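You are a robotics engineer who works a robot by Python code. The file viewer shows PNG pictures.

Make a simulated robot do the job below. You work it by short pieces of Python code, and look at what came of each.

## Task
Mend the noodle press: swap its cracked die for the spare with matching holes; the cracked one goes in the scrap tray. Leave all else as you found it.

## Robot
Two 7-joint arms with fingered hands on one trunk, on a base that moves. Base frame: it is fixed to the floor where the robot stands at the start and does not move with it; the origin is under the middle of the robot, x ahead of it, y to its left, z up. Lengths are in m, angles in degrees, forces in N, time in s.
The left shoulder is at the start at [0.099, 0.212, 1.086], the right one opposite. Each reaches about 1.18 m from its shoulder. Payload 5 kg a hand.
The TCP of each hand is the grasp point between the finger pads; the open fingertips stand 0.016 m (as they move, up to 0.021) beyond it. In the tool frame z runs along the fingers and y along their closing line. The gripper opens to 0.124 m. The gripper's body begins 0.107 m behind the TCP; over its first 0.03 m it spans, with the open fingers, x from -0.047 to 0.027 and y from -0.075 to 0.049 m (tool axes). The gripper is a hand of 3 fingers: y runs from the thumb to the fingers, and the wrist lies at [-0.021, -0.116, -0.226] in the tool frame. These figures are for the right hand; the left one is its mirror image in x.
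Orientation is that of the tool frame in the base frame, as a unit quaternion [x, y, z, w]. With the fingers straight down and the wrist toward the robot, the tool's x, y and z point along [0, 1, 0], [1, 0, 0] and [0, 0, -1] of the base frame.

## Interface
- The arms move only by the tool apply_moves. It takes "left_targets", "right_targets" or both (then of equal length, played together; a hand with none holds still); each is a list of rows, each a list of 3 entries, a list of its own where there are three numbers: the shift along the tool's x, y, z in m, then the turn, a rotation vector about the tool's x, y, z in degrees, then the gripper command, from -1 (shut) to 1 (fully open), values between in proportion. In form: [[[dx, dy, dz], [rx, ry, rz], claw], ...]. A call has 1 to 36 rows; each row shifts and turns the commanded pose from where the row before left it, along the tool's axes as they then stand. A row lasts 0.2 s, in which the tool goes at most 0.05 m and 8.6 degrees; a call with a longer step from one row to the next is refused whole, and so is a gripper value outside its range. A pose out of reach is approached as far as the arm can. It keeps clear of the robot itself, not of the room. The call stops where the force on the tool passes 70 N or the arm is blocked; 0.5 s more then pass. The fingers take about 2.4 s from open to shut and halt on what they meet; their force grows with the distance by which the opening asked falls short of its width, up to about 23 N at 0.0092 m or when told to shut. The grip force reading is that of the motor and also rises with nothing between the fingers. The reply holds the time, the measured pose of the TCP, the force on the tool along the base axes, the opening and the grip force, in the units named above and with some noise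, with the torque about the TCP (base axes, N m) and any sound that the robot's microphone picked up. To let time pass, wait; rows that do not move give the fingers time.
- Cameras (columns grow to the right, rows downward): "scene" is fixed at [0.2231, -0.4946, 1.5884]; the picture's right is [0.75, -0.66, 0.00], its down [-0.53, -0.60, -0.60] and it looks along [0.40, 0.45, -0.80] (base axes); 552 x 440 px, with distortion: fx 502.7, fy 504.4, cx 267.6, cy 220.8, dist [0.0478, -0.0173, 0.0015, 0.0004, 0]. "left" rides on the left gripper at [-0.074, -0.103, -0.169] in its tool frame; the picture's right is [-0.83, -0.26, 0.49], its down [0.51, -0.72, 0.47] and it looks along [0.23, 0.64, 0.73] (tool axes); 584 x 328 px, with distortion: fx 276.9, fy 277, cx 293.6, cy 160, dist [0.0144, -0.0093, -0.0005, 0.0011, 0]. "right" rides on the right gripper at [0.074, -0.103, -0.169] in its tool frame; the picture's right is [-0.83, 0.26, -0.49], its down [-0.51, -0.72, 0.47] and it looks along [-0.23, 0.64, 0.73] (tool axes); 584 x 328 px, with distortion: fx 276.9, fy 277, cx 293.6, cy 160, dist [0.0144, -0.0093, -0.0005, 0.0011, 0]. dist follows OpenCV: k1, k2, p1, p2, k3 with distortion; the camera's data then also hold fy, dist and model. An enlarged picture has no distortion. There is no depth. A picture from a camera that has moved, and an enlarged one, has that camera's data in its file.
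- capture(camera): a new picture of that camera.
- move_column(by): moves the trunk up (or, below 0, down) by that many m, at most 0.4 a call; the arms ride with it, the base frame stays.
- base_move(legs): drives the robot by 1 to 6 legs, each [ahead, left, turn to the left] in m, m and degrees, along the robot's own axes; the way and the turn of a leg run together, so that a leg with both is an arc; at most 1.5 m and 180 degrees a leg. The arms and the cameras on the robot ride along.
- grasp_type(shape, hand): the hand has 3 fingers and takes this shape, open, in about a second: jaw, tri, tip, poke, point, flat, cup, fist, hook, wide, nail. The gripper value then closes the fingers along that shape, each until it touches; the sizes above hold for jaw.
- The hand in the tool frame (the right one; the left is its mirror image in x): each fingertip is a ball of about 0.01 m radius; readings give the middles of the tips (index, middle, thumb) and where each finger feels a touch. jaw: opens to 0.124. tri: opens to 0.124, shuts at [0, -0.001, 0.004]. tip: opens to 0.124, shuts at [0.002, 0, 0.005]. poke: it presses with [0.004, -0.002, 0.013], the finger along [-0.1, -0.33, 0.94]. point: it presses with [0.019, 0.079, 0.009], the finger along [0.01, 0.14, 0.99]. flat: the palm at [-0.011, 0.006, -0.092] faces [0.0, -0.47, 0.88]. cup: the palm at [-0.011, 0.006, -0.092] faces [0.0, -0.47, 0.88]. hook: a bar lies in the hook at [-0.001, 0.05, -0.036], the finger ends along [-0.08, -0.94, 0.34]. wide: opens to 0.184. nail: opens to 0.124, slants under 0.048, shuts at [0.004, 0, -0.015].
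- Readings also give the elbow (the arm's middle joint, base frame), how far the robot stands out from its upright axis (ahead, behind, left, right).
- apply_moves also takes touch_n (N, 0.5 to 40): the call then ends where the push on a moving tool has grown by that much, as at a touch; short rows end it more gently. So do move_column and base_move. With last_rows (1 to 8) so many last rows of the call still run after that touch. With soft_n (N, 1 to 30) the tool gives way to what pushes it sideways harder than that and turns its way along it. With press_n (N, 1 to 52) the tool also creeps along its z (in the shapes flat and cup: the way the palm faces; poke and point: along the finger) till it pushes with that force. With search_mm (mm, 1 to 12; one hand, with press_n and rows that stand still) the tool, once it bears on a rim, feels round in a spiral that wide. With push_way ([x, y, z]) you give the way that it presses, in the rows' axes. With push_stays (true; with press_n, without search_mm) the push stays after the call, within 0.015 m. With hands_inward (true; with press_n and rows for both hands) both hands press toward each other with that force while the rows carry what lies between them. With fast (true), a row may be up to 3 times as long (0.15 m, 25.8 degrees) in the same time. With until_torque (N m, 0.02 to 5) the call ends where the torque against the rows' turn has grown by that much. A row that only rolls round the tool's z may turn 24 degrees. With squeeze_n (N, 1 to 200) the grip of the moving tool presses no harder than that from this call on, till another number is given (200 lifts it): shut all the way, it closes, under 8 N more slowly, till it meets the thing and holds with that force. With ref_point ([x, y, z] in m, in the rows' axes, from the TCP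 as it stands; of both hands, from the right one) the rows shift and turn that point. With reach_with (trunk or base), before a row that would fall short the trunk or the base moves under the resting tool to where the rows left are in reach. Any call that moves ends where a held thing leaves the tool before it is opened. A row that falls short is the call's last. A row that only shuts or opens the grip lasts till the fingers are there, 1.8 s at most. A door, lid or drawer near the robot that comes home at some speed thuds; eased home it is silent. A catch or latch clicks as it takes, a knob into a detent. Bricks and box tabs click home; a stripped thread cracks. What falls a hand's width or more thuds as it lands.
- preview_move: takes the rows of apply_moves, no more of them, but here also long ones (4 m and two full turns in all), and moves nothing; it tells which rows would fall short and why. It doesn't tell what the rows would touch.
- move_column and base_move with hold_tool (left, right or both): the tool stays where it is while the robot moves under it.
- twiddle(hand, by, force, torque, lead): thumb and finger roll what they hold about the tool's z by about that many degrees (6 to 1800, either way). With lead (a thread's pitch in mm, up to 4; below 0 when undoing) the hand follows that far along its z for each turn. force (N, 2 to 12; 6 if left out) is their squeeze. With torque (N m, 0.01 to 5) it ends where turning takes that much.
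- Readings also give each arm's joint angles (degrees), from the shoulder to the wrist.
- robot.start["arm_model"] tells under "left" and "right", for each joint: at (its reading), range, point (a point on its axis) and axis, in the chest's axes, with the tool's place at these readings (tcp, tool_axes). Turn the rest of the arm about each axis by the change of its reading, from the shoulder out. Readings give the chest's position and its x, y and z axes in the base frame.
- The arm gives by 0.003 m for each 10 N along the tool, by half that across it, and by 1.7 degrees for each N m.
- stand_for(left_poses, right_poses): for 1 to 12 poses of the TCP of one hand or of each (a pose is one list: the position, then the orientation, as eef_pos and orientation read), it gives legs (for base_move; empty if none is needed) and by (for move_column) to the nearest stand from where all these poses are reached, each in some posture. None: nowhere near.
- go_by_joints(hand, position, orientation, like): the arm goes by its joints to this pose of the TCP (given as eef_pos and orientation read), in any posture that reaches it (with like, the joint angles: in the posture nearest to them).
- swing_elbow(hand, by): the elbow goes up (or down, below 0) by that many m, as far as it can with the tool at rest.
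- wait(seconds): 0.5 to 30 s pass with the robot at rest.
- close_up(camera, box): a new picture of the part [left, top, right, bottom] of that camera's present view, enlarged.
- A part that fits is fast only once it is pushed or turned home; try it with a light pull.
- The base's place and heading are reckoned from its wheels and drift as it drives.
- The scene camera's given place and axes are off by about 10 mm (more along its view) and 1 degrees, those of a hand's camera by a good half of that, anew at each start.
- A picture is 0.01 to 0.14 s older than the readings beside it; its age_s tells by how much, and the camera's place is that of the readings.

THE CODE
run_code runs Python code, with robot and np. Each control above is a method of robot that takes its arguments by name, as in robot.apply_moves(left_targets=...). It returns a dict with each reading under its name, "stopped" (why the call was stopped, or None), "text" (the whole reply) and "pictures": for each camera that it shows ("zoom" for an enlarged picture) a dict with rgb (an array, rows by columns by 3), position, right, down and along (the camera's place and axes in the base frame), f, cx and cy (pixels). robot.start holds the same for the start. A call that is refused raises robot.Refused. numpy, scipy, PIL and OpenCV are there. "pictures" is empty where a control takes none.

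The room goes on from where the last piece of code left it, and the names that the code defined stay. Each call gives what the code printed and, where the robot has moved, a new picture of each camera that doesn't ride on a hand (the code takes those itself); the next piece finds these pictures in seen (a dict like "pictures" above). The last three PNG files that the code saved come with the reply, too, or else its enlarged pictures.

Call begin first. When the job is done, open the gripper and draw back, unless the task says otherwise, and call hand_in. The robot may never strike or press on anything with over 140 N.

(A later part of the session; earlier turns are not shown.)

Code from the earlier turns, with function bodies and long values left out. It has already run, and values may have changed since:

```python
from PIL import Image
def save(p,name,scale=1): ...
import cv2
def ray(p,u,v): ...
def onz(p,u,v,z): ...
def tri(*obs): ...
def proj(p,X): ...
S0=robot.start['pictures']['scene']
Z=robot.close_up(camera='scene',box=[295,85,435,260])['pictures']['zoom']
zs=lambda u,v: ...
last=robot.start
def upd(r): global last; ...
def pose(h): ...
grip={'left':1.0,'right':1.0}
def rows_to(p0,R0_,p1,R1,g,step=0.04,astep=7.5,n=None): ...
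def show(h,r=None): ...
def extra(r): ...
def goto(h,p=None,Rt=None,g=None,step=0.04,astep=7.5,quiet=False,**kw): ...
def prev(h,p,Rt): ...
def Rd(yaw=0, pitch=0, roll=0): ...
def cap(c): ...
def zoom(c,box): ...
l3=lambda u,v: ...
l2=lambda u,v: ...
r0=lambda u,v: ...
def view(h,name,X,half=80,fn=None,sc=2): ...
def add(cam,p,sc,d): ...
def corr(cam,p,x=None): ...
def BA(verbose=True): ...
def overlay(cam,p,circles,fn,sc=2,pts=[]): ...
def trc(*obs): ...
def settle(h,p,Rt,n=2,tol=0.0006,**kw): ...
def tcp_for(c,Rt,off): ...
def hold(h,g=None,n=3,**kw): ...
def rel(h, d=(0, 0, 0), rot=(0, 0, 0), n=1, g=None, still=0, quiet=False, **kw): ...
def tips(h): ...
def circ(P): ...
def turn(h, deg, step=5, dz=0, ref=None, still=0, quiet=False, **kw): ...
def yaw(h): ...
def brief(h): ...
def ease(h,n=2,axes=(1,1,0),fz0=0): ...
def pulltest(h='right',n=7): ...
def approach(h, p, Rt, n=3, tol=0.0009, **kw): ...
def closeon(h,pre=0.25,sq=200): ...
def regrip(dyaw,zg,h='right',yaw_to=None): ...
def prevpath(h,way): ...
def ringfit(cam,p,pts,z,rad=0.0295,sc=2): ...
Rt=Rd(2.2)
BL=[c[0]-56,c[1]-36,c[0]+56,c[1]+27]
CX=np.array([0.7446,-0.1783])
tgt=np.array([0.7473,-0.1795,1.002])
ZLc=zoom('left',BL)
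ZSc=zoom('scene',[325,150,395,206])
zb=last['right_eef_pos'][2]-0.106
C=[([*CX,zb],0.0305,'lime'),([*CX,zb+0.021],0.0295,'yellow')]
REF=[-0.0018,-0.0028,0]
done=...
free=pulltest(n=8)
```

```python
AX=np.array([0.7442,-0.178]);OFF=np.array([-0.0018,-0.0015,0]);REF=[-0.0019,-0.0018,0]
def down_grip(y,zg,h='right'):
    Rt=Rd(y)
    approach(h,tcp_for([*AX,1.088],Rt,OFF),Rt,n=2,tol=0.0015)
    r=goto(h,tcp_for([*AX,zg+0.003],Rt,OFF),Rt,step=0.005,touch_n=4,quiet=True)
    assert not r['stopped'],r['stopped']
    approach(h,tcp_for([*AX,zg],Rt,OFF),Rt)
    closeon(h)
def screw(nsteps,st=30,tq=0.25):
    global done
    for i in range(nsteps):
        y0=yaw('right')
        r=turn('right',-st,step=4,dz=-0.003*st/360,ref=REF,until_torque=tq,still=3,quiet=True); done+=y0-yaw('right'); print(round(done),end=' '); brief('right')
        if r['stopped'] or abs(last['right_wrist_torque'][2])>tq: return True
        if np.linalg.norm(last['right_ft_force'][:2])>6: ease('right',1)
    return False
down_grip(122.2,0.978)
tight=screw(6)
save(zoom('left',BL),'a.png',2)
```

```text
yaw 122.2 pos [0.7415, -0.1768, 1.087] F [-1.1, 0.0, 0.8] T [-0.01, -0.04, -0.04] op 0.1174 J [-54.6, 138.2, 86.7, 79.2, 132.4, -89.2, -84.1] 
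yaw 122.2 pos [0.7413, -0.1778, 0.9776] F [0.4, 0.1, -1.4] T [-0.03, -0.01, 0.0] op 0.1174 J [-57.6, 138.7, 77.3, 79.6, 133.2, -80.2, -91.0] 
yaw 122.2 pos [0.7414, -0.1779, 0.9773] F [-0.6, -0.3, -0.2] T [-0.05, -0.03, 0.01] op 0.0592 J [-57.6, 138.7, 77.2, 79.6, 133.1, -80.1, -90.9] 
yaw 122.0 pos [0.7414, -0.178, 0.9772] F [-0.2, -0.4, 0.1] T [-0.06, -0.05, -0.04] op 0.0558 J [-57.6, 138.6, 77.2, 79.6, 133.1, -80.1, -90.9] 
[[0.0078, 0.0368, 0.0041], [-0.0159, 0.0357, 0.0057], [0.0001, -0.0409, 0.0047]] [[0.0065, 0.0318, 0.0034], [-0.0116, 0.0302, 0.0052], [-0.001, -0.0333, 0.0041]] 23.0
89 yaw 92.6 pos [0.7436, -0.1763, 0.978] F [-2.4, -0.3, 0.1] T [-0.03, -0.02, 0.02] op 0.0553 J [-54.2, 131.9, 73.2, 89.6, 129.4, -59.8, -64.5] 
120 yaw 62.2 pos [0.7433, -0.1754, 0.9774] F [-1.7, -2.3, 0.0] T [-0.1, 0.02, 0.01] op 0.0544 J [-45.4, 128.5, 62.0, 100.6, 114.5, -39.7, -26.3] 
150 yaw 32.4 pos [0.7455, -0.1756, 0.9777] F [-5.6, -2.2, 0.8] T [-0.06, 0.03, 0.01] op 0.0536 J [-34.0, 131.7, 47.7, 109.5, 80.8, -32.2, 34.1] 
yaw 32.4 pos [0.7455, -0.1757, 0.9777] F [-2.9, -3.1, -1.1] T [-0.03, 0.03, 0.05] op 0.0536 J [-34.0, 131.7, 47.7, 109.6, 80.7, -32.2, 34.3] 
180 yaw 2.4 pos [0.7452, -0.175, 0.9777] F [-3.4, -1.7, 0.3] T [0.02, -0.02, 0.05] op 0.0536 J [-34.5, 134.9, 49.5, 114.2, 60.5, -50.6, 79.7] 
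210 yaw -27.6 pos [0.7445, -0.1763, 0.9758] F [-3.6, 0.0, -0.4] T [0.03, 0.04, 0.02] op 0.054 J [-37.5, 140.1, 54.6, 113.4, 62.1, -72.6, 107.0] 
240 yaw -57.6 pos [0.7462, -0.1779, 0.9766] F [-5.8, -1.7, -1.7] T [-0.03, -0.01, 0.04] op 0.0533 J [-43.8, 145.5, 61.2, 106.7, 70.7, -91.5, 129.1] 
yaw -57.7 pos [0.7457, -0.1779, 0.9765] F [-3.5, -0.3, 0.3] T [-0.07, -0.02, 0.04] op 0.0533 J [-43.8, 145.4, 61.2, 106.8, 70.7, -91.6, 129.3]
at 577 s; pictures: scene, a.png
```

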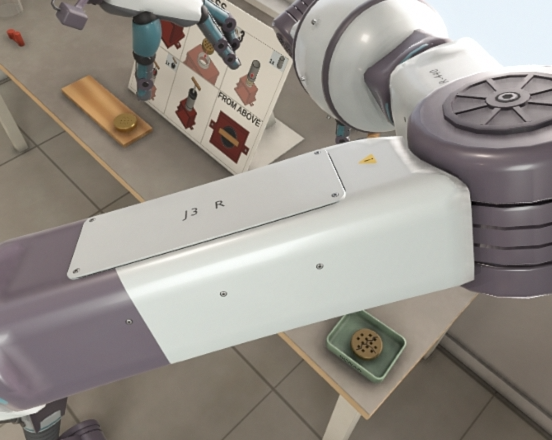

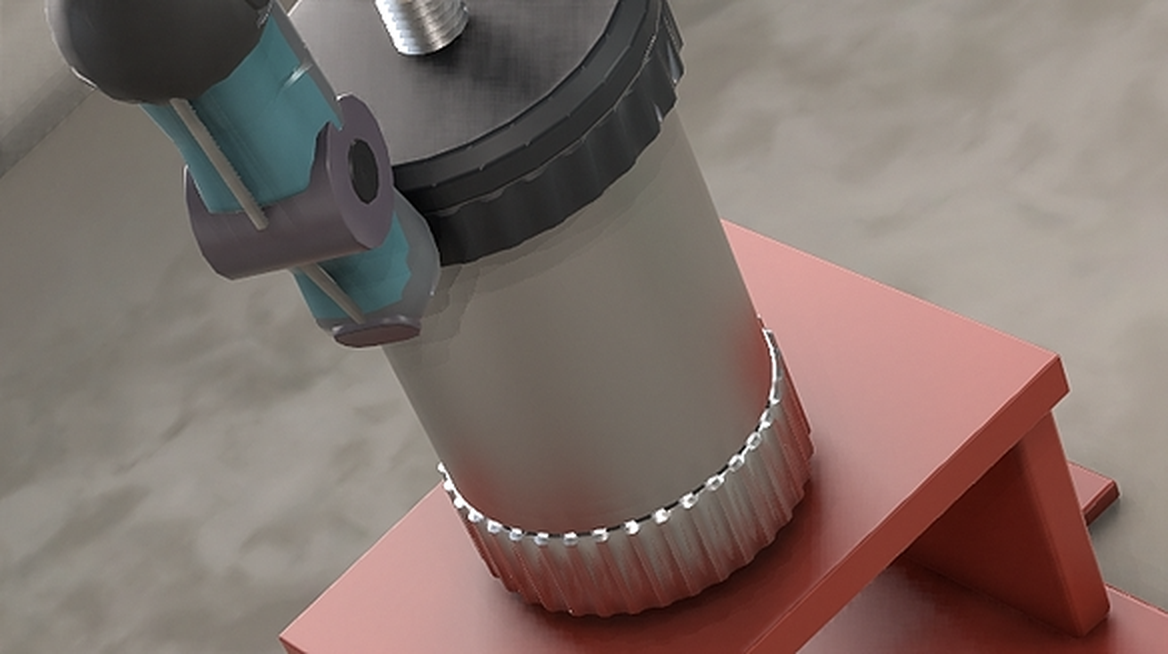

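```python
def back(h='right'):
    grip[h]=0.9;upd(robot.apply_moves(right_targets=[[[0,0,0],[0,0,0],0.9]]*4))
    rel(h,[0,0,1.09-last[h+'_eef_pos'][2]],n=8,quiet=True)
    y=yaw(h)+180
    r=turn(h,180,step=6,quiet=True,still=2);brief(h);assert not r['stopped']
    return y
AX=np.array([0.7438,-0.178])
y=back();down_grip(y,0.9765);tight=screw(6)
save(zoom('left',BL),'a.png',2)
if not tight:
    y=back();down_grip(y,0.975);tight=screw(6)
    save(zoom('left',BL),'b.png',2)
```

```text
yaw 122.3 pos [0.7467, -0.1783, 1.089] F [-0.1, 0.0, 0.7] T [-0.03, 0.0, 0.01] op 0.1154 J [-55.0, 138.9, 87.1, 77.8, 132.3, -90.3, -84.3] 
yaw 122.3 pos [0.7423, -0.1786, 1.0868] F [-0.3, -0.3, 1.0] T [0.0, 0.05, -0.01] op 0.1154 J [-54.9, 138.2, 87.0, 79.4, 131.9, -89.2, -84.0] 
yaw 121.9 pos [0.7416, -0.1769, 0.9773] F [-0.3, 0.8, -0.4] T [0.0, 0.02, 0.03] op 0.1154 J [-55.8, 138.4, 75.9, 80.3, 134.1, -79.6, -90.9] 
yaw 121.9 pos [0.7416, -0.1789, 0.9773] F [0.7, -0.4, 0.2] T [0.01, 0.01, -0.02] op 0.0583 J [-55.9, 138.4, 75.9, 80.3, 134.1, -79.5, -91.0] 
yaw 122.0 pos [0.7415, -0.1789, 0.9773] F [-0.5, -1.0, 0.7] T [0.03, 0.03, 0.07] op 0.055 J [-55.9, 138.4, 75.9, 80.3, 134.1, -79.6, -91.0] 
[[0.0084, 0.0359, 0.0048], [-0.0161, 0.0361, 0.0044], [0.0001, -0.0409, 0.0041]] [[0.0074, 0.0296, 0.0041], [-0.0126, 0.0302, 0.0043], [0.0002, -0.0337, 0.0029]] 22.9
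269 yaw 92.4 pos [0.7405, -0.1762, 0.9752] F [1.7, 2.0, 0.1] T [0.08, -0.02, 0.05] op 0.0544 J [-52.4, 131.6, 71.8, 90.4, 130.5, -59.2, -64.6] 
299 yaw 62.5 pos [0.7427, -0.1751, 0.9752] F [0.2, 1.7, 0.2] T [-0.01, 0.01, -0.01] op 0.0543 J [-43.3, 128.4, 60.4, 101.3, 115.6, -38.8, -26.8] 
329 yaw 32.4 pos [0.7436, -0.1756, 0.9755] F [1.8, 4.8, -0.2] T [0.0, 0.01, 0.04] op 0.0543 J [-31.8, 132.0, 45.8, 110.4, 80.1, -31.1, 35.3] 
360 yaw 1.9 pos [0.7442, -0.176, 0.9748] F [-0.5, 4.5, 0.4] T [-0.01, -0.01, 0.06] op 0.0543 J [-33.7, 134.8, 49.2, 114.7, 60.2, -50.7, 80.6] 
390 yaw -27.9 pos [0.7452, -0.1773, 0.9758] F [-2.0, 4.8, 0.4] T [0.0, -0.03, -0.01] op 0.0537 J [-37.6, 140.1, 54.5, 113.5, 62.0, -72.6, 107.6] 
419 yaw -57.6 pos [0.7455, -0.1774, 0.9751] F [-0.4, 2.3, 0.2] T [0.0, 0.0, 0.01] op 0.0539 J [-43.3, 145.6, 60.8, 106.8, 71.0, -91.4, 129.2] 
yaw 122.0 pos [0.7433, -0.1802, 1.0893] F [0.0, 0.7, -0.4] T [0.01, 0.01, 0.03] op 0.1167 J [-54.4, 138.4, 85.7, 78.5, 132.9, -89.1, -84.6] 
yaw 122.9 pos [0.7421, -0.1791, 1.0896] F [-0.2, -0.9, 0.0] T [0.01, 0.03, 0.01] op 0.1167 J [-54.5, 138.5, 85.6, 78.7, 133.0, -89.5, -85.1] 
yaw 122.4 pos [0.742, -0.178, 0.9737] F [-0.5, 0.4, 0.1] T [0.01, 0.01, 0.0] op 0.1167 J [-56.0, 138.7, 75.2, 79.9, 134.4, -79.7, -91.7] 
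yaw 122.5 pos [0.7422, -0.1781, 0.9736] F [-0.3, -0.9, -0.6] T [0.02, 0.0, -0.01] op 0.0583 J [-56.0, 138.7, 75.2, 79.8, 134.4, -79.7, -91.7] 
yaw 122.4 pos [0.7422, -0.1783, 0.9736] F [-1.0, -0.6, 0.1] T [-0.02, -0.01, -0.04] op 0.0553 J [-56.0, 138.7, 75.2, 79.8, 134.5, -79.7, -91.7] 
[[0.0093, 0.037, 0.0058], [-0.0164, 0.0369, 0.0046], [-0.0002, -0.0403, 0.0044]] [[0.0069, 0.0299, 0.0052], [-0.0131, 0.0307, 0.0055], [-0.0004, -0.0334, 0.0031]] 23.3
449 yaw 92.9 pos [0.7414, -0.1766, 0.973] F [-3.8, -0.6, -0.6] T [0.01, 0.04, 0.01] op 0.0549 J [-52.6, 132.1, 71.1, 89.7, 131.2, -59.3, -65.6] 
479 yaw 62.8 pos [0.7419, -0.1756, 0.9729] F [-2.5, 0.7, 0.5] T [0.05, -0.04, 0.07] op 0.0543 J [-44.2, 128.4, 60.9, 100.8, 116.1, -39.3, -27.6] 
509 yaw 32.9 pos [0.7426, -0.1772, 0.9737] F [-3.3, 2.3, -0.6] T [0.06, 0.01, 0.03] op 0.0539 J [-31.5, 132.6, 44.6, 110.0, 81.3, -29.6, 34.5] 
539 yaw 3.0 pos [0.7448, -0.1744, 0.9743] F [-4.2, 4.3, -0.8] T [0.01, -0.07, 0.01] op 0.0535 J [-33.4, 135.1, 48.1, 114.5, 60.0, -49.0, 80.5] 
yaw 3.0 pos [0.745, -0.1742, 0.9742] F [-3.5, 1.4, -0.6] T [0.03, -0.06, 0.03] op 0.0533 J [-33.5, 135.1, 48.1, 114.5, 59.8, -49.1, 80.6] 
569 yaw -27.1 pos [0.7462, -0.1763, 0.9728] F [-3.2, 4.2, 0.8] T [0.0, -0.06, 0.03] op 0.0532 J [-39.5, 139.7, 55.7, 113.4, 60.6, -72.9, 106.9] 
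599 yaw -57.2 pos [0.7463, -0.1776, 0.973] F [0.4, 2.8, -0.4] T [-0.13, -0.11, 0.02] op 0.0531 J [-44.6, 145.0, 62.3, 107.0, 69.7, -92.0, 128.8]
at 662 s; pictures: scene, a.png, b.png
```

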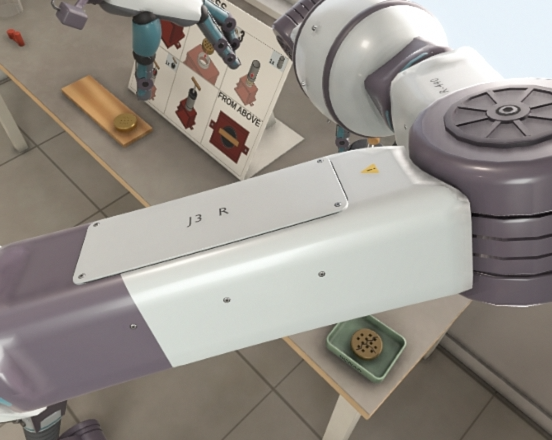

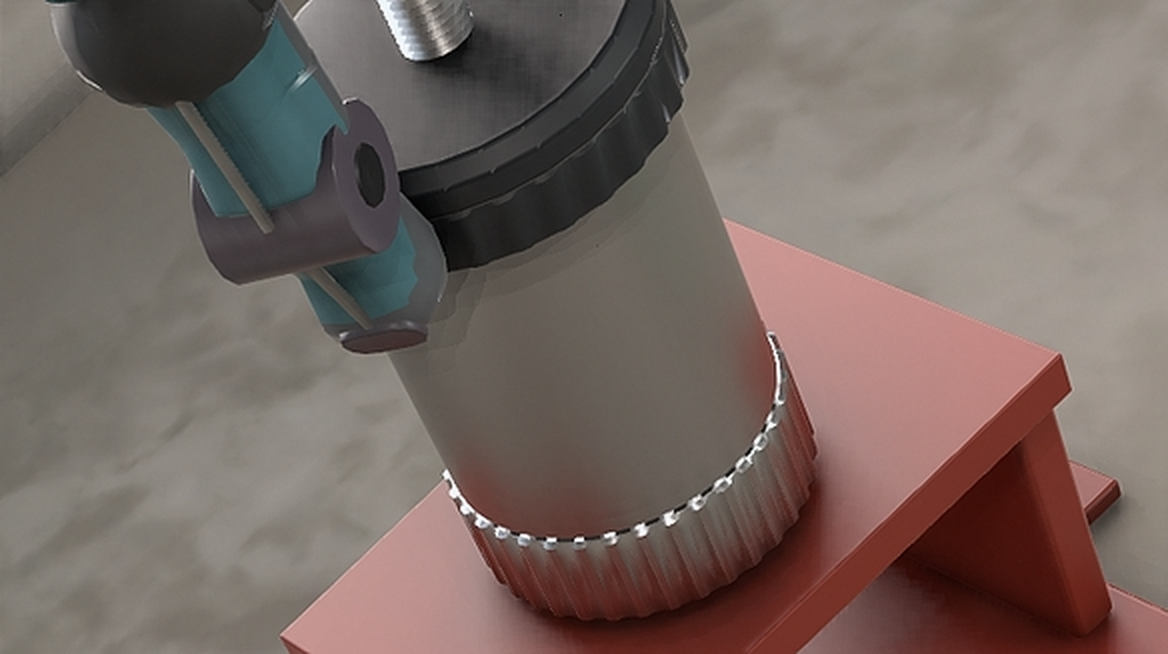

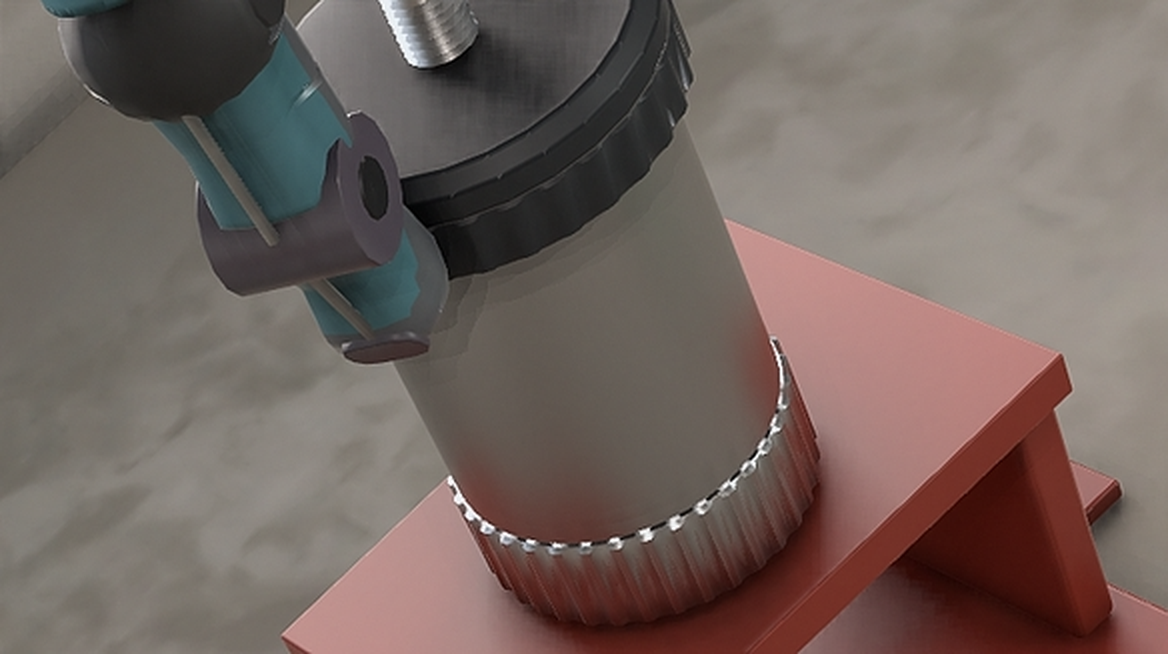

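```python
y=back();down_grip(y,0.9735);tight=screw(2,st=35)
for i in range(16):
    if tight: break
    y0=yaw('right')
    r=turn('right',-5,step=1.7,ref=REF,until_torque=0.3,still=4,quiet=True); done+=y0-yaw('right'); print(round(done),end=' '); brief('right')
    if r['stopped'] or last['right_wrist_torque'][2]>0.3: break
save(zoom('left',BL),'a.png',2)
save(cap('right'),'b.png',2)
```

```text
yaw 122.8 pos [0.745, -0.1772, 1.0903] F [0.8, 0.8, -0.2] T [0.0, -0.01, 0.02] op 0.1167 J [-55.8, 138.9, 87.4, 77.7, 132.2, -90.4, -84.8] 
yaw 122.8 pos [0.7428, -0.1785, 1.0881] F [0.9, -0.3, 0.2] T [0.0, 0.02, -0.01] op 0.1167 J [-52.9, 138.3, 84.4, 79.3, 133.6, -88.8, -85.2] 
yaw 122.8 pos [0.741, -0.1774, 0.9736] F [0.2, -0.2, 0.1] T [-0.02, 0.01, 0.05] op 0.1167 J [-58.1, 138.5, 78.1, 79.9, 132.3, -80.4, -91.1] 
yaw 122.8 pos [0.741, -0.1775, 0.9731] F [-0.3, 0.0, 0.0] T [0.0, -0.02, -0.02] op 0.0583 J [-58.2, 138.5, 78.1, 79.8, 132.3, -80.4, -91.2] 
yaw 122.8 pos [0.7416, -0.1774, 0.9734] F [-0.1, -0.6, 0.1] T [0.04, -0.01, -0.05] op 0.0558 J [-58.2, 138.5, 78.1, 79.9, 132.3, -80.4, -91.2] 
[[0.0085, 0.0367, 0.0052], [-0.0163, 0.036, 0.0055], [0.0001, -0.0417, 0.0034]] [[0.0069, 0.0305, 0.0041], [-0.0125, 0.0299, 0.005], [-0.0001, -0.0335, 0.0017]] 22.9
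634 yaw 87.7 pos [0.7404, -0.1764, 0.9734] F [1.5, -1.7, -0.3] T [-0.02, -0.01, 0.01] op 0.0547 J [-51.1, 131.2, 69.1, 92.1, 129.5, -54.7, -60.2] 
669 yaw 52.7 pos [0.7436, -0.1741, 0.9726] F [0.7, -1.5, 1.1] T [-0.02, -0.02, 0.0] op 0.0545 J [-37.8, 130.1, 52.0, 104.4, 107.9, -31.8, -10.0] 
674 yaw 47.8 pos [0.7437, -0.1742, 0.9727] F [0.5, -1.2, -2.6] T [0.0, -0.05, 0.06] op 0.0545 J [-35.2, 131.0, 48.6, 105.9, 102.7, -29.4, -0.1] 
679 yaw 42.7 pos [0.7442, -0.175, 0.9728] F [-1.5, 1.7, -0.9] T [0.0, 0.0, -0.02] op 0.0545 J [-32.5, 132.4, 45.0, 107.4, 96.0, -27.4, 11.6] 
684 yaw 37.8 pos [0.7443, -0.1748, 0.9729] F [0.0, -0.7, -2.7] T [-0.01, -0.01, 0.02] op 0.0545 J [-30.5, 133.6, 42.5, 108.8, 88.7, -26.7, 24.0] 
689 yaw 32.9 pos [0.7451, -0.1754, 0.972] F [-3.7, -1.1, -1.4] T [0.0, -0.05, 0.03] op 0.0541 J [-29.7, 134.4, 41.4, 109.8, 82.0, -27.5, 35.1] 
694 yaw 27.9 pos [0.7453, -0.1755, 0.972] F [-2.4, 0.6, -2.9] T [-0.02, -0.02, 0.01] op 0.0541 J [-29.5, 134.7, 41.5, 111.0, 75.0, -29.8, 46.1] 
699 yaw 22.6 pos [0.7456, -0.1756, 0.9721] F [-4.7, 0.0, -3.6] T [0.01, -0.03, 0.09] op 0.0539 J [-29.8, 134.9, 42.2, 112.0, 69.7, -33.2, 55.6] 
704 yaw 17.8 pos [0.7456, -0.1753, 0.972] F [-2.3, 0.0, -3.4] T [0.0, -0.01, 0.14] op 0.0539 J [-30.8, 134.6, 43.9, 112.9, 65.8, -37.1, 62.9] 
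708 yaw 13.1 pos [0.7455, -0.1764, 0.973] F [-2.5, 0.3, -3.8] T [0.0, 0.0, 0.21] op 0.0539 J [-31.2, 135.0, 44.6, 113.6, 63.0, -40.6, 69.6] 
714 yaw 8.0 pos [0.7457, -0.1765, 0.973] F [-2.5, 0.9, -3.2] T [-0.01, -0.04, 0.28] op 0.0537 J [-31.5, 135.5, 45.2, 114.2, 61.1, -44.1, 75.9] 
718 yaw 3.4 pos [0.7458, -0.1765, 0.973] F [-2.0, 1.0, -2.6] T [0.01, -0.02, 0.32] op 0.0537 J [-31.8, 136.2, 45.7, 114.6, 59.9, -47.4, 81.4]
at 712 s; pictures: scene, a.png, b.png
```

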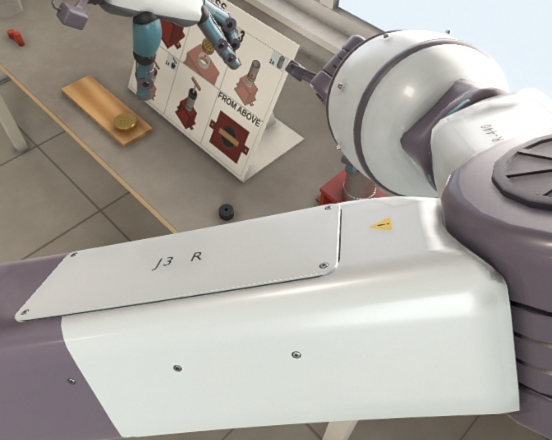

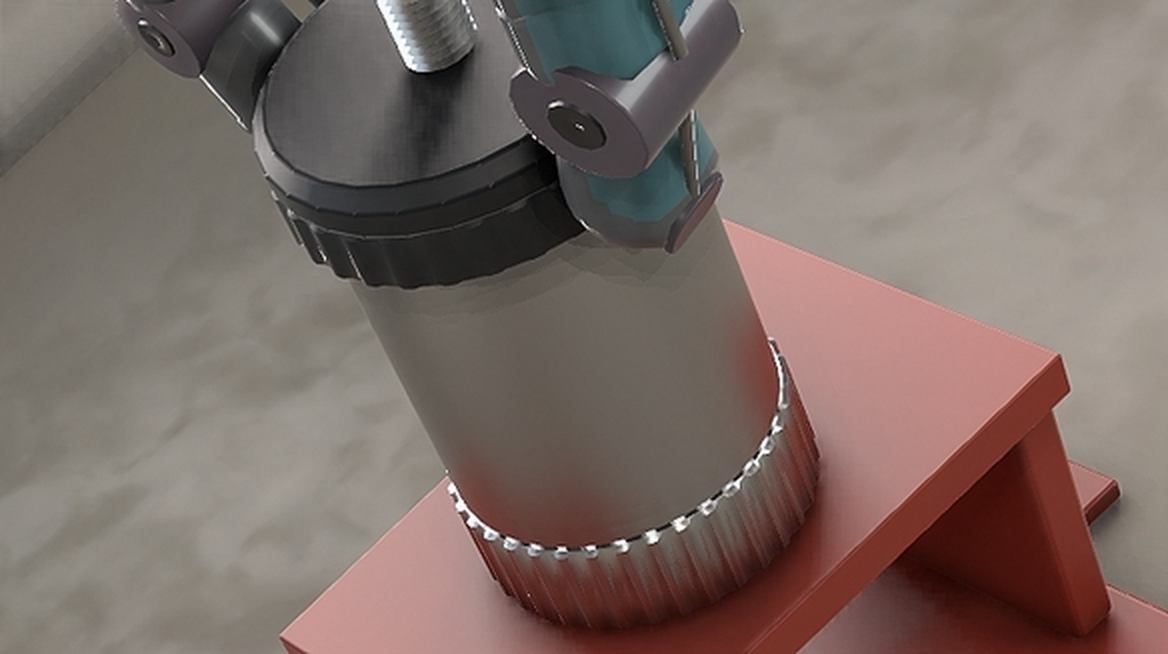

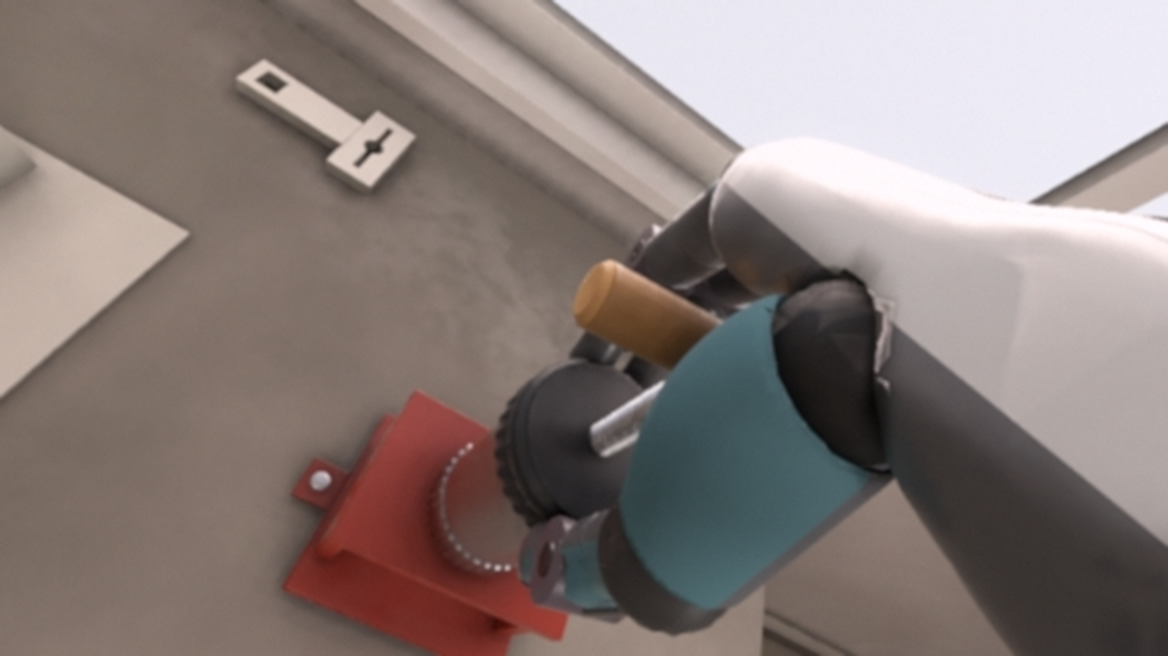

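```python
for i in range(4):
    y0=yaw('right')
    r=turn('right',-1.5,step=0.75,ref=REF,still=5,quiet=True); done+=y0-yaw('right'); print(round(done),end=' '); brief('right')
    if r['stopped'] or last['right_wrist_torque'][2]>0.45: break
save(zoom('left',BL),'a.png',2)
save(cap('right'),'b.png',2)
```

```text
720 yaw 1.9 pos [0.7459, -0.1765, 0.973] F [-2.1, -0.1, -3.3] T [-0.01, -0.06, 0.34] op 0.0537 J [-31.9, 136.5, 45.8, 114.7, 59.6, -48.5, 83.2] 
721 yaw 0.3 pos [0.7459, -0.1768, 0.973] F [-1.5, -0.6, -3.2] T [0.02, -0.01, 0.4] op 0.0537 J [-32.0, 136.7, 46.0, 114.8, 59.4, -49.7, 84.8] 
723 yaw -1.5 pos [0.7451, -0.1756, 0.9729] F [-4.3, -1.9, -2.1] T [0.0, -0.04, 0.35] op 0.0533 J [-32.1, 137.1, 46.1, 114.8, 59.3, -50.8, 86.5] 
724 yaw -2.8 pos [0.7451, -0.1754, 0.9729] F [-2.2, -0.1, -3.5] T [-0.02, 0.02, 0.35] op 0.0535 J [-32.1, 137.4, 46.2, 114.9, 59.2, -51.8, 88.0]
at 718 s; pictures: scene, a.png, b.png
```

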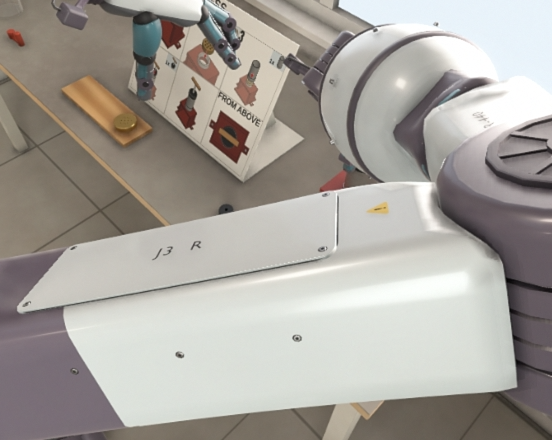

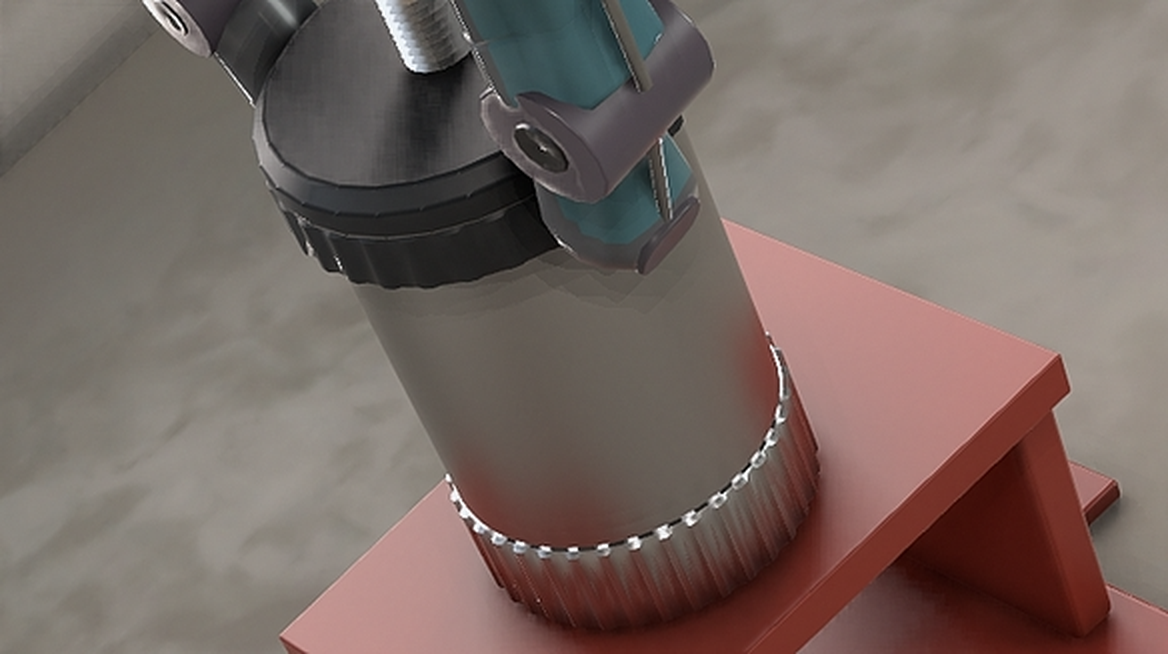

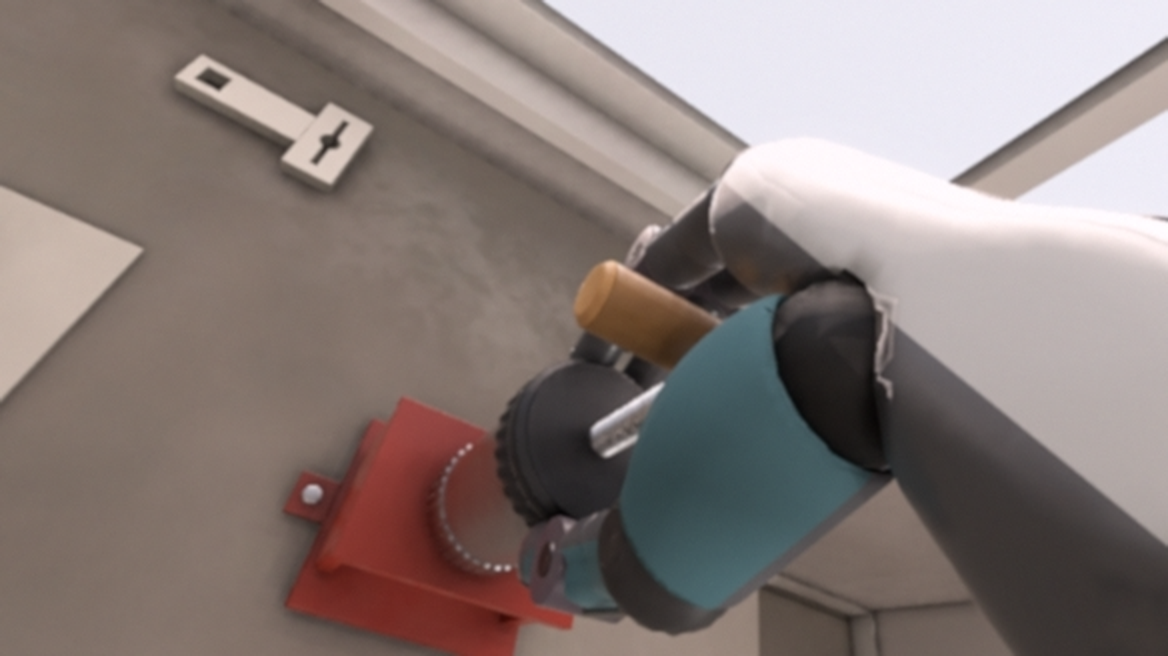

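```python
for i in range(5):
    y0=yaw('right')
    r=turn('right',-1.5,step=0.75,ref=REF,still=5,quiet=True); done+=y0-yaw('right'); print(round(done),end=' '); brief('right')
    if r['stopped'] or last['right_wrist_torque'][2]>0.48: break
save(zoom('left',BL),'a.png',2)
```

```text
726 yaw -4.1 pos [0.745, -0.1752, 0.9727] F [-1.3, 1.1, -0.4] T [0.0, -0.04, 0.49] op 0.0535 J [-32.2, 137.7, 46.3, 115.0, 59.0, -52.8, 89.6]
at 719 s; pictures: scene, a.png
```

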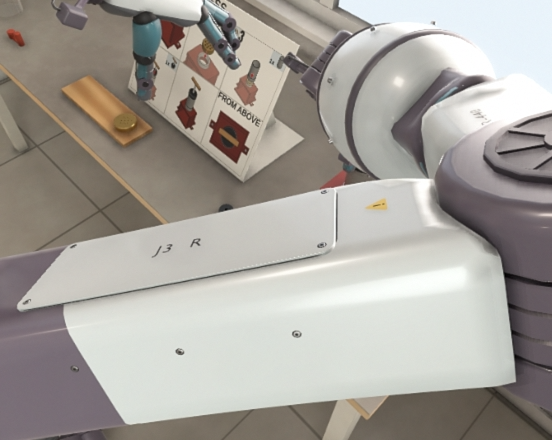

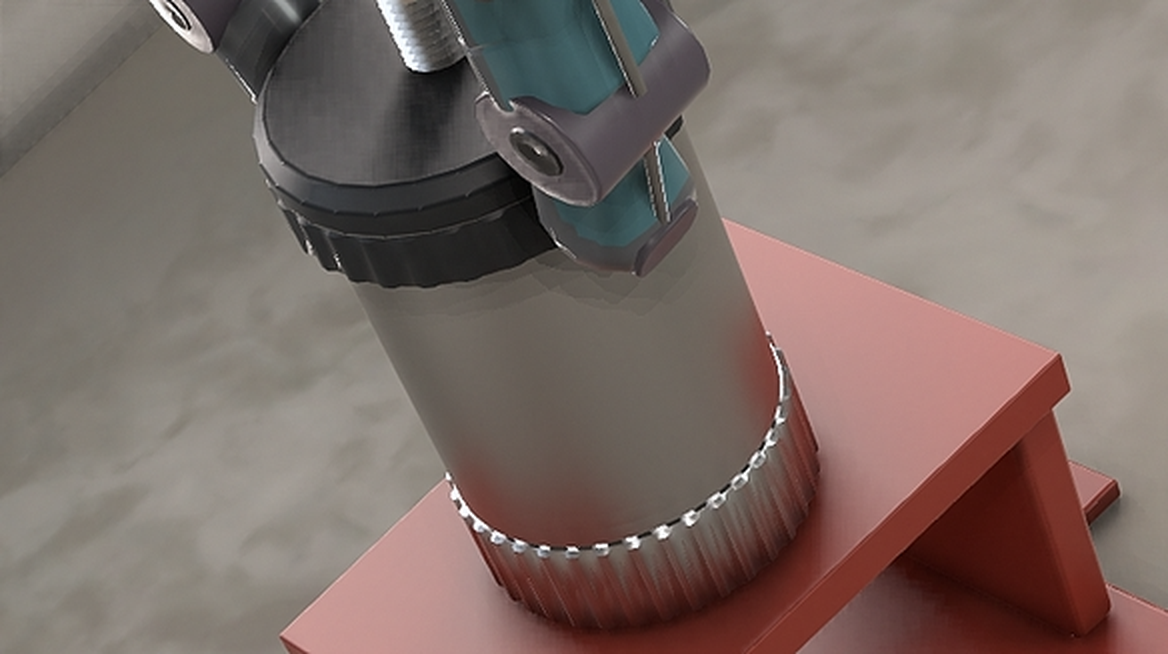

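```python
turn('right',0.8,step=0.8,ref=REF,still=3,quiet=True);brief('right')
pulltest(n=9)
hold('right',0.9,5)
r=rel('right',[0,0,0.125],n=16,touch_n=5,still=1)
goto('right',[0.60,-0.40,1.12],Rd(5),step=0.025,g=1)
print(last['right_elbow'])
ZF=zoom('scene',[295,85,435,260]);
a=np.hstack([Z['rgb'],ZF['rgb']]);Image.fromarray(a).resize((int(a.shape[1]*1.4),int(a.shape[0]*1.4)),Image.LANCZOS).save('a.png')
save(cap('left'),'b.png',2)
save(cap('right'),'c.png',2)
```

```text
yaw -3.4 pos [0.7451, -0.1755, 0.9729] F [-2.4, 0.1, -2.8] T [-0.02, -0.03, 0.43] op 0.0537 J [-32.1, 137.5, 46.2, 115.0, 59.0, -52.3, 88.8] 
pull: rose -0.0004 held [-2.1, 0.6, -1.1]
right t 726.0 stop None pos [0.7451, -0.1763, 0.973] q [0.731, 0.683, 0.002, 0.0] F [0.0, -0.2, 0.1] T [0.02, 0.03, 0.03] open 0.116 gf 0.1 J [-32.2, 137.8, 46.2, 114.9, 59.1, -52.6, 89.4]
   > right joints allow a turn about the tool's z of: [80.0, -40.0]
right t 731.4 stop None pos [0.745, -0.1758, 1.0992] q [0.731, 0.682, 0.002, 0.0] F [-0.1, 0.2, 0.3] T [-0.01, -0.08, 0.0] open 0.116 gf 0.1 J [-21.3, 136.8, 49.0, 114.0, 74.5, -56.5, 78.2]
   > right joints allow a turn about the tool's z of: [70.0, -160.0]
right t 734.7 stop None pos [0.5987, -0.4002, 1.1209] q [0.676, 0.737, -0.003, -0.002] F [-0.6, -0.5, 0.8] T [0.01, -0.02, 0.01] open 0.1182 gf 0.0 J [0.7, 95.8, 39.8, 125.9, 80.0, -67.3, 38.1]
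   > right joints allow a turn about the tool's z of: [150.0, -200.0]
[0.1295, -0.6864, 1.2847]
at 735 s; pictures: scene, a.png, b.png, c.png
```

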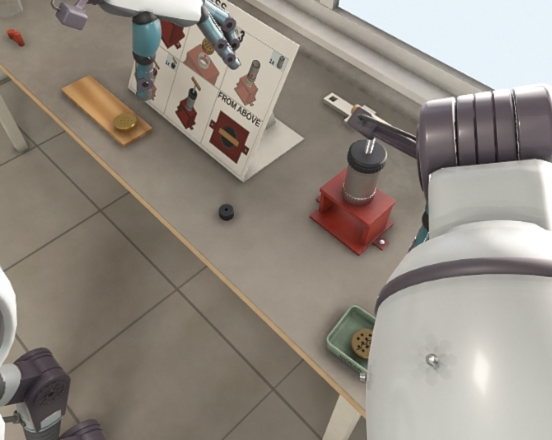

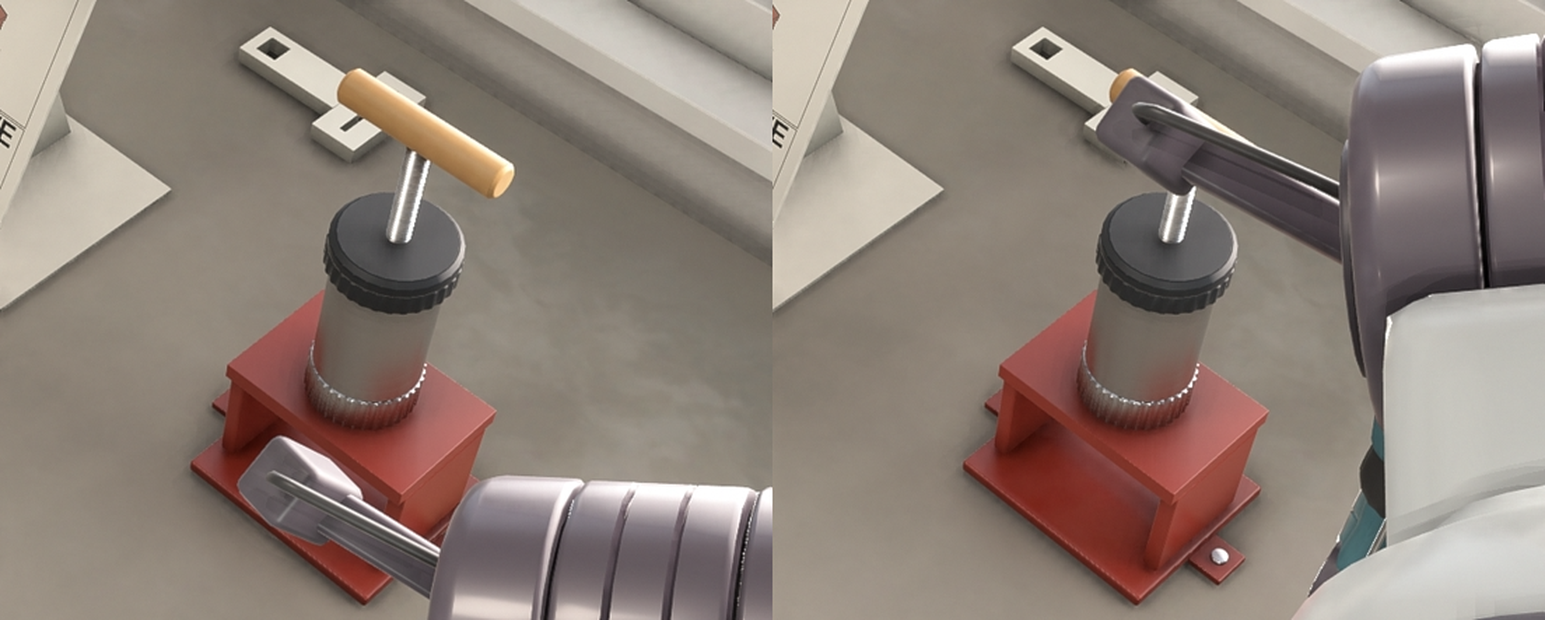

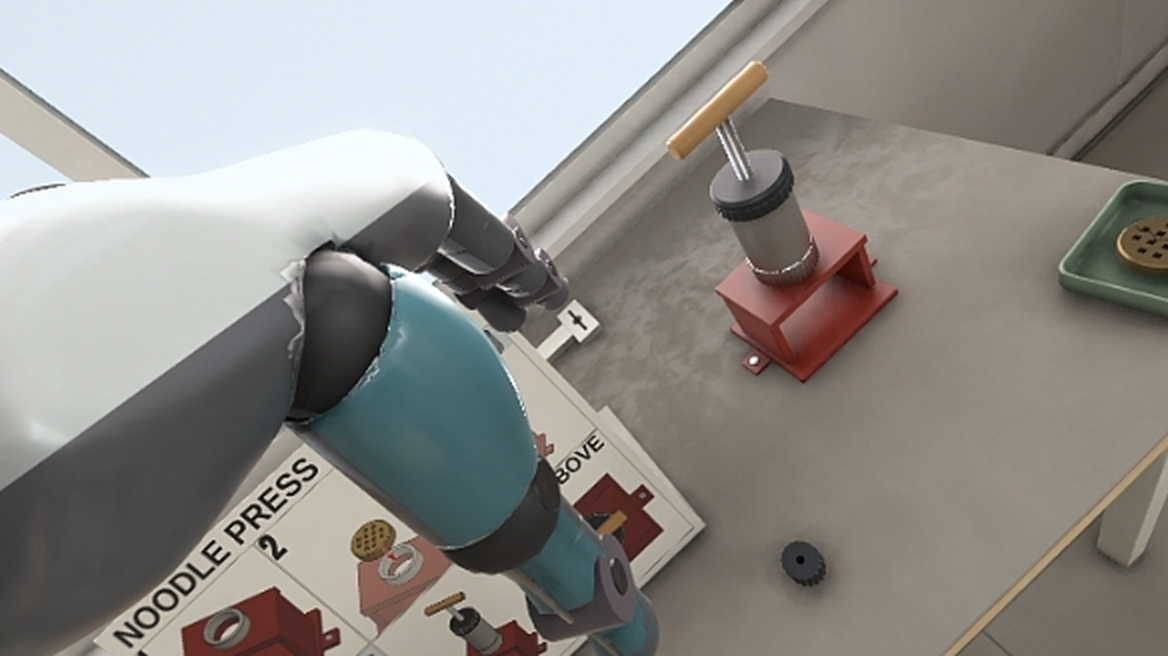

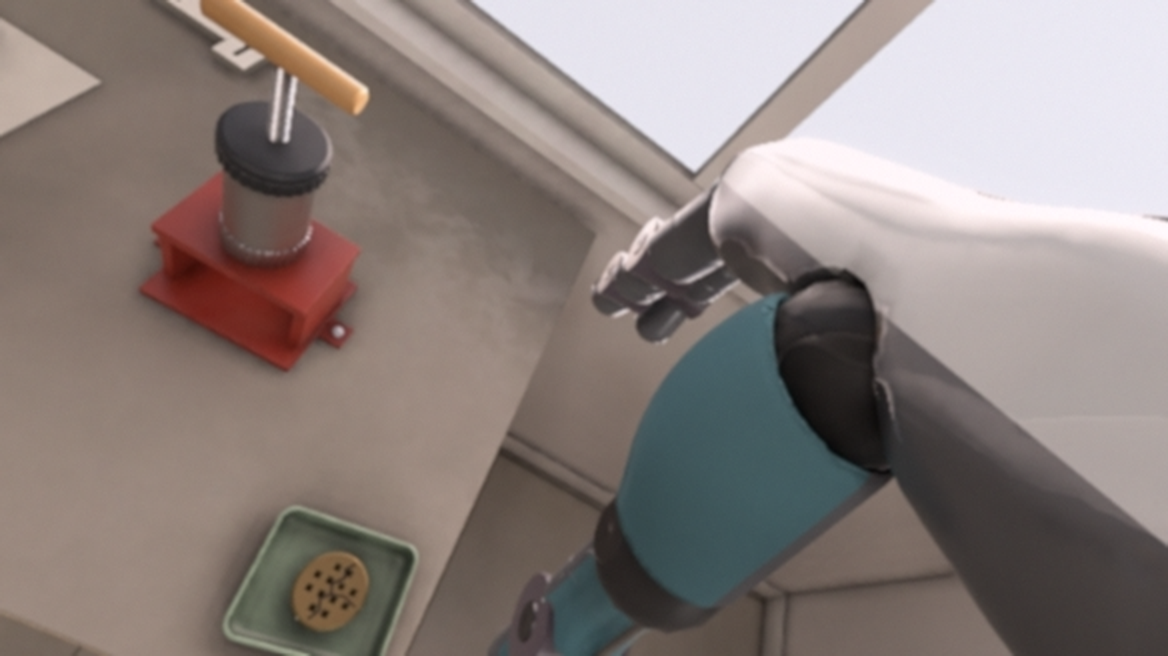

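```python
goto('right',[0.55,-0.46,1.03],Rd(0),step=0.025,g=1)
ZF=zoom('scene',[295,85,435,260])
def shift(box):
    l,t,r_,b=box
    A=cv2.cvtColor(Z['rgb'],cv2.COLOR_RGB2GRAY).astype(np.float32)[t:b,l:r_];B=cv2.cvtColor(ZF['rgb'],cv2.COLOR_RGB2GRAY).astype(np.float32)[t:b,l:r_]
    W=np.eye(2,3,dtype=np.float32);cc,W=cv2.findTransformECC(A,B,W,cv2.MOTION_TRANSLATION);return round(cc,3),W[:,2]
print('cap px shift',shift((222,130,342,230)),'ring',shift((210,255,315,310)),'px/mm',Z['f']/850)
a=np.hstack([Z['rgb'],ZF['rgb']]);Image.fromarray(a).resize((int(a.shape[1]*1.4),int(a.shape[0]*1.4)),Image.LANCZOS).save('a.png')
SF=cap('scene');Image.fromarray(np.hstack([S0['rgb'],SF['rgb']])).save('b.png')
print(last['left_opening'],last['right_opening'])
```

```text
right t 736.3 stop None pos [0.5532, -0.4595, 1.0278] q [0.709, 0.705, 0.001, 0.001] F [0.1, 0.6, -0.6] T [-0.01, -0.02, -0.02] open 0.1182 gf 0.2 J [-4.6, 77.8, 41.3, 130.4, 67.4, -71.8, 33.8]
   > right joints allow a turn about the tool's z of: [130.0, -210.0]
cap px shift (0.999, array([-0.0128, -0.0049], dtype=float32)) ring (0.997, array([ 0.0423, -0.0186], dtype=float32)) px/mm 1.505294117647059
0.1228 0.1182
at 736 s; pictures: scene, a.png, b.png
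```

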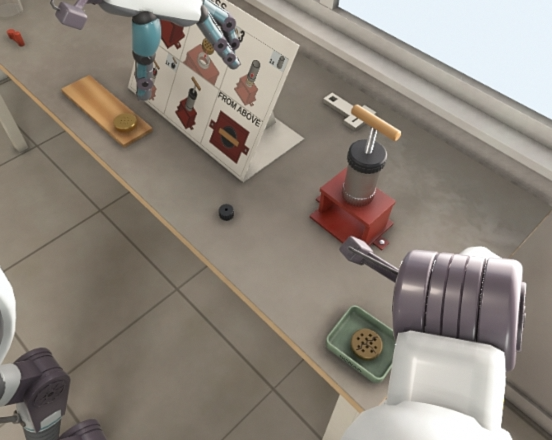

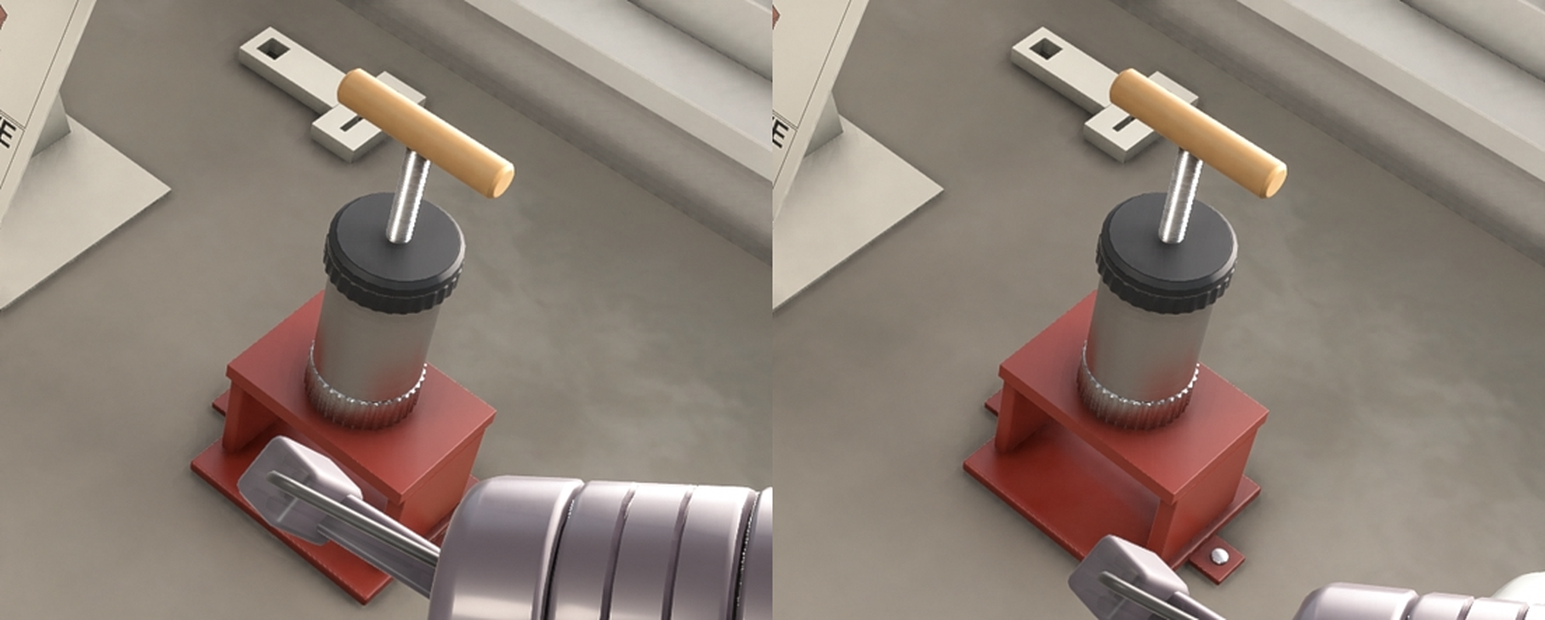

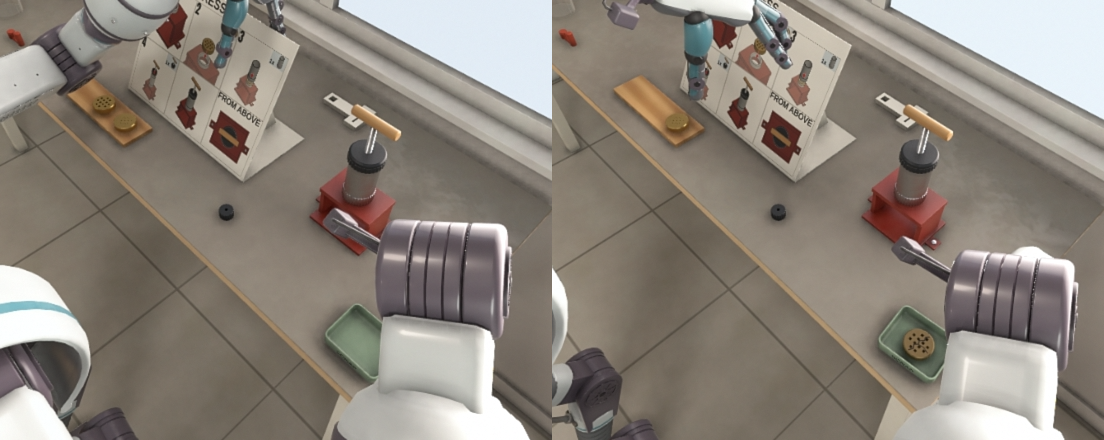

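Request:
hand_in()

```text
Handed in.
```

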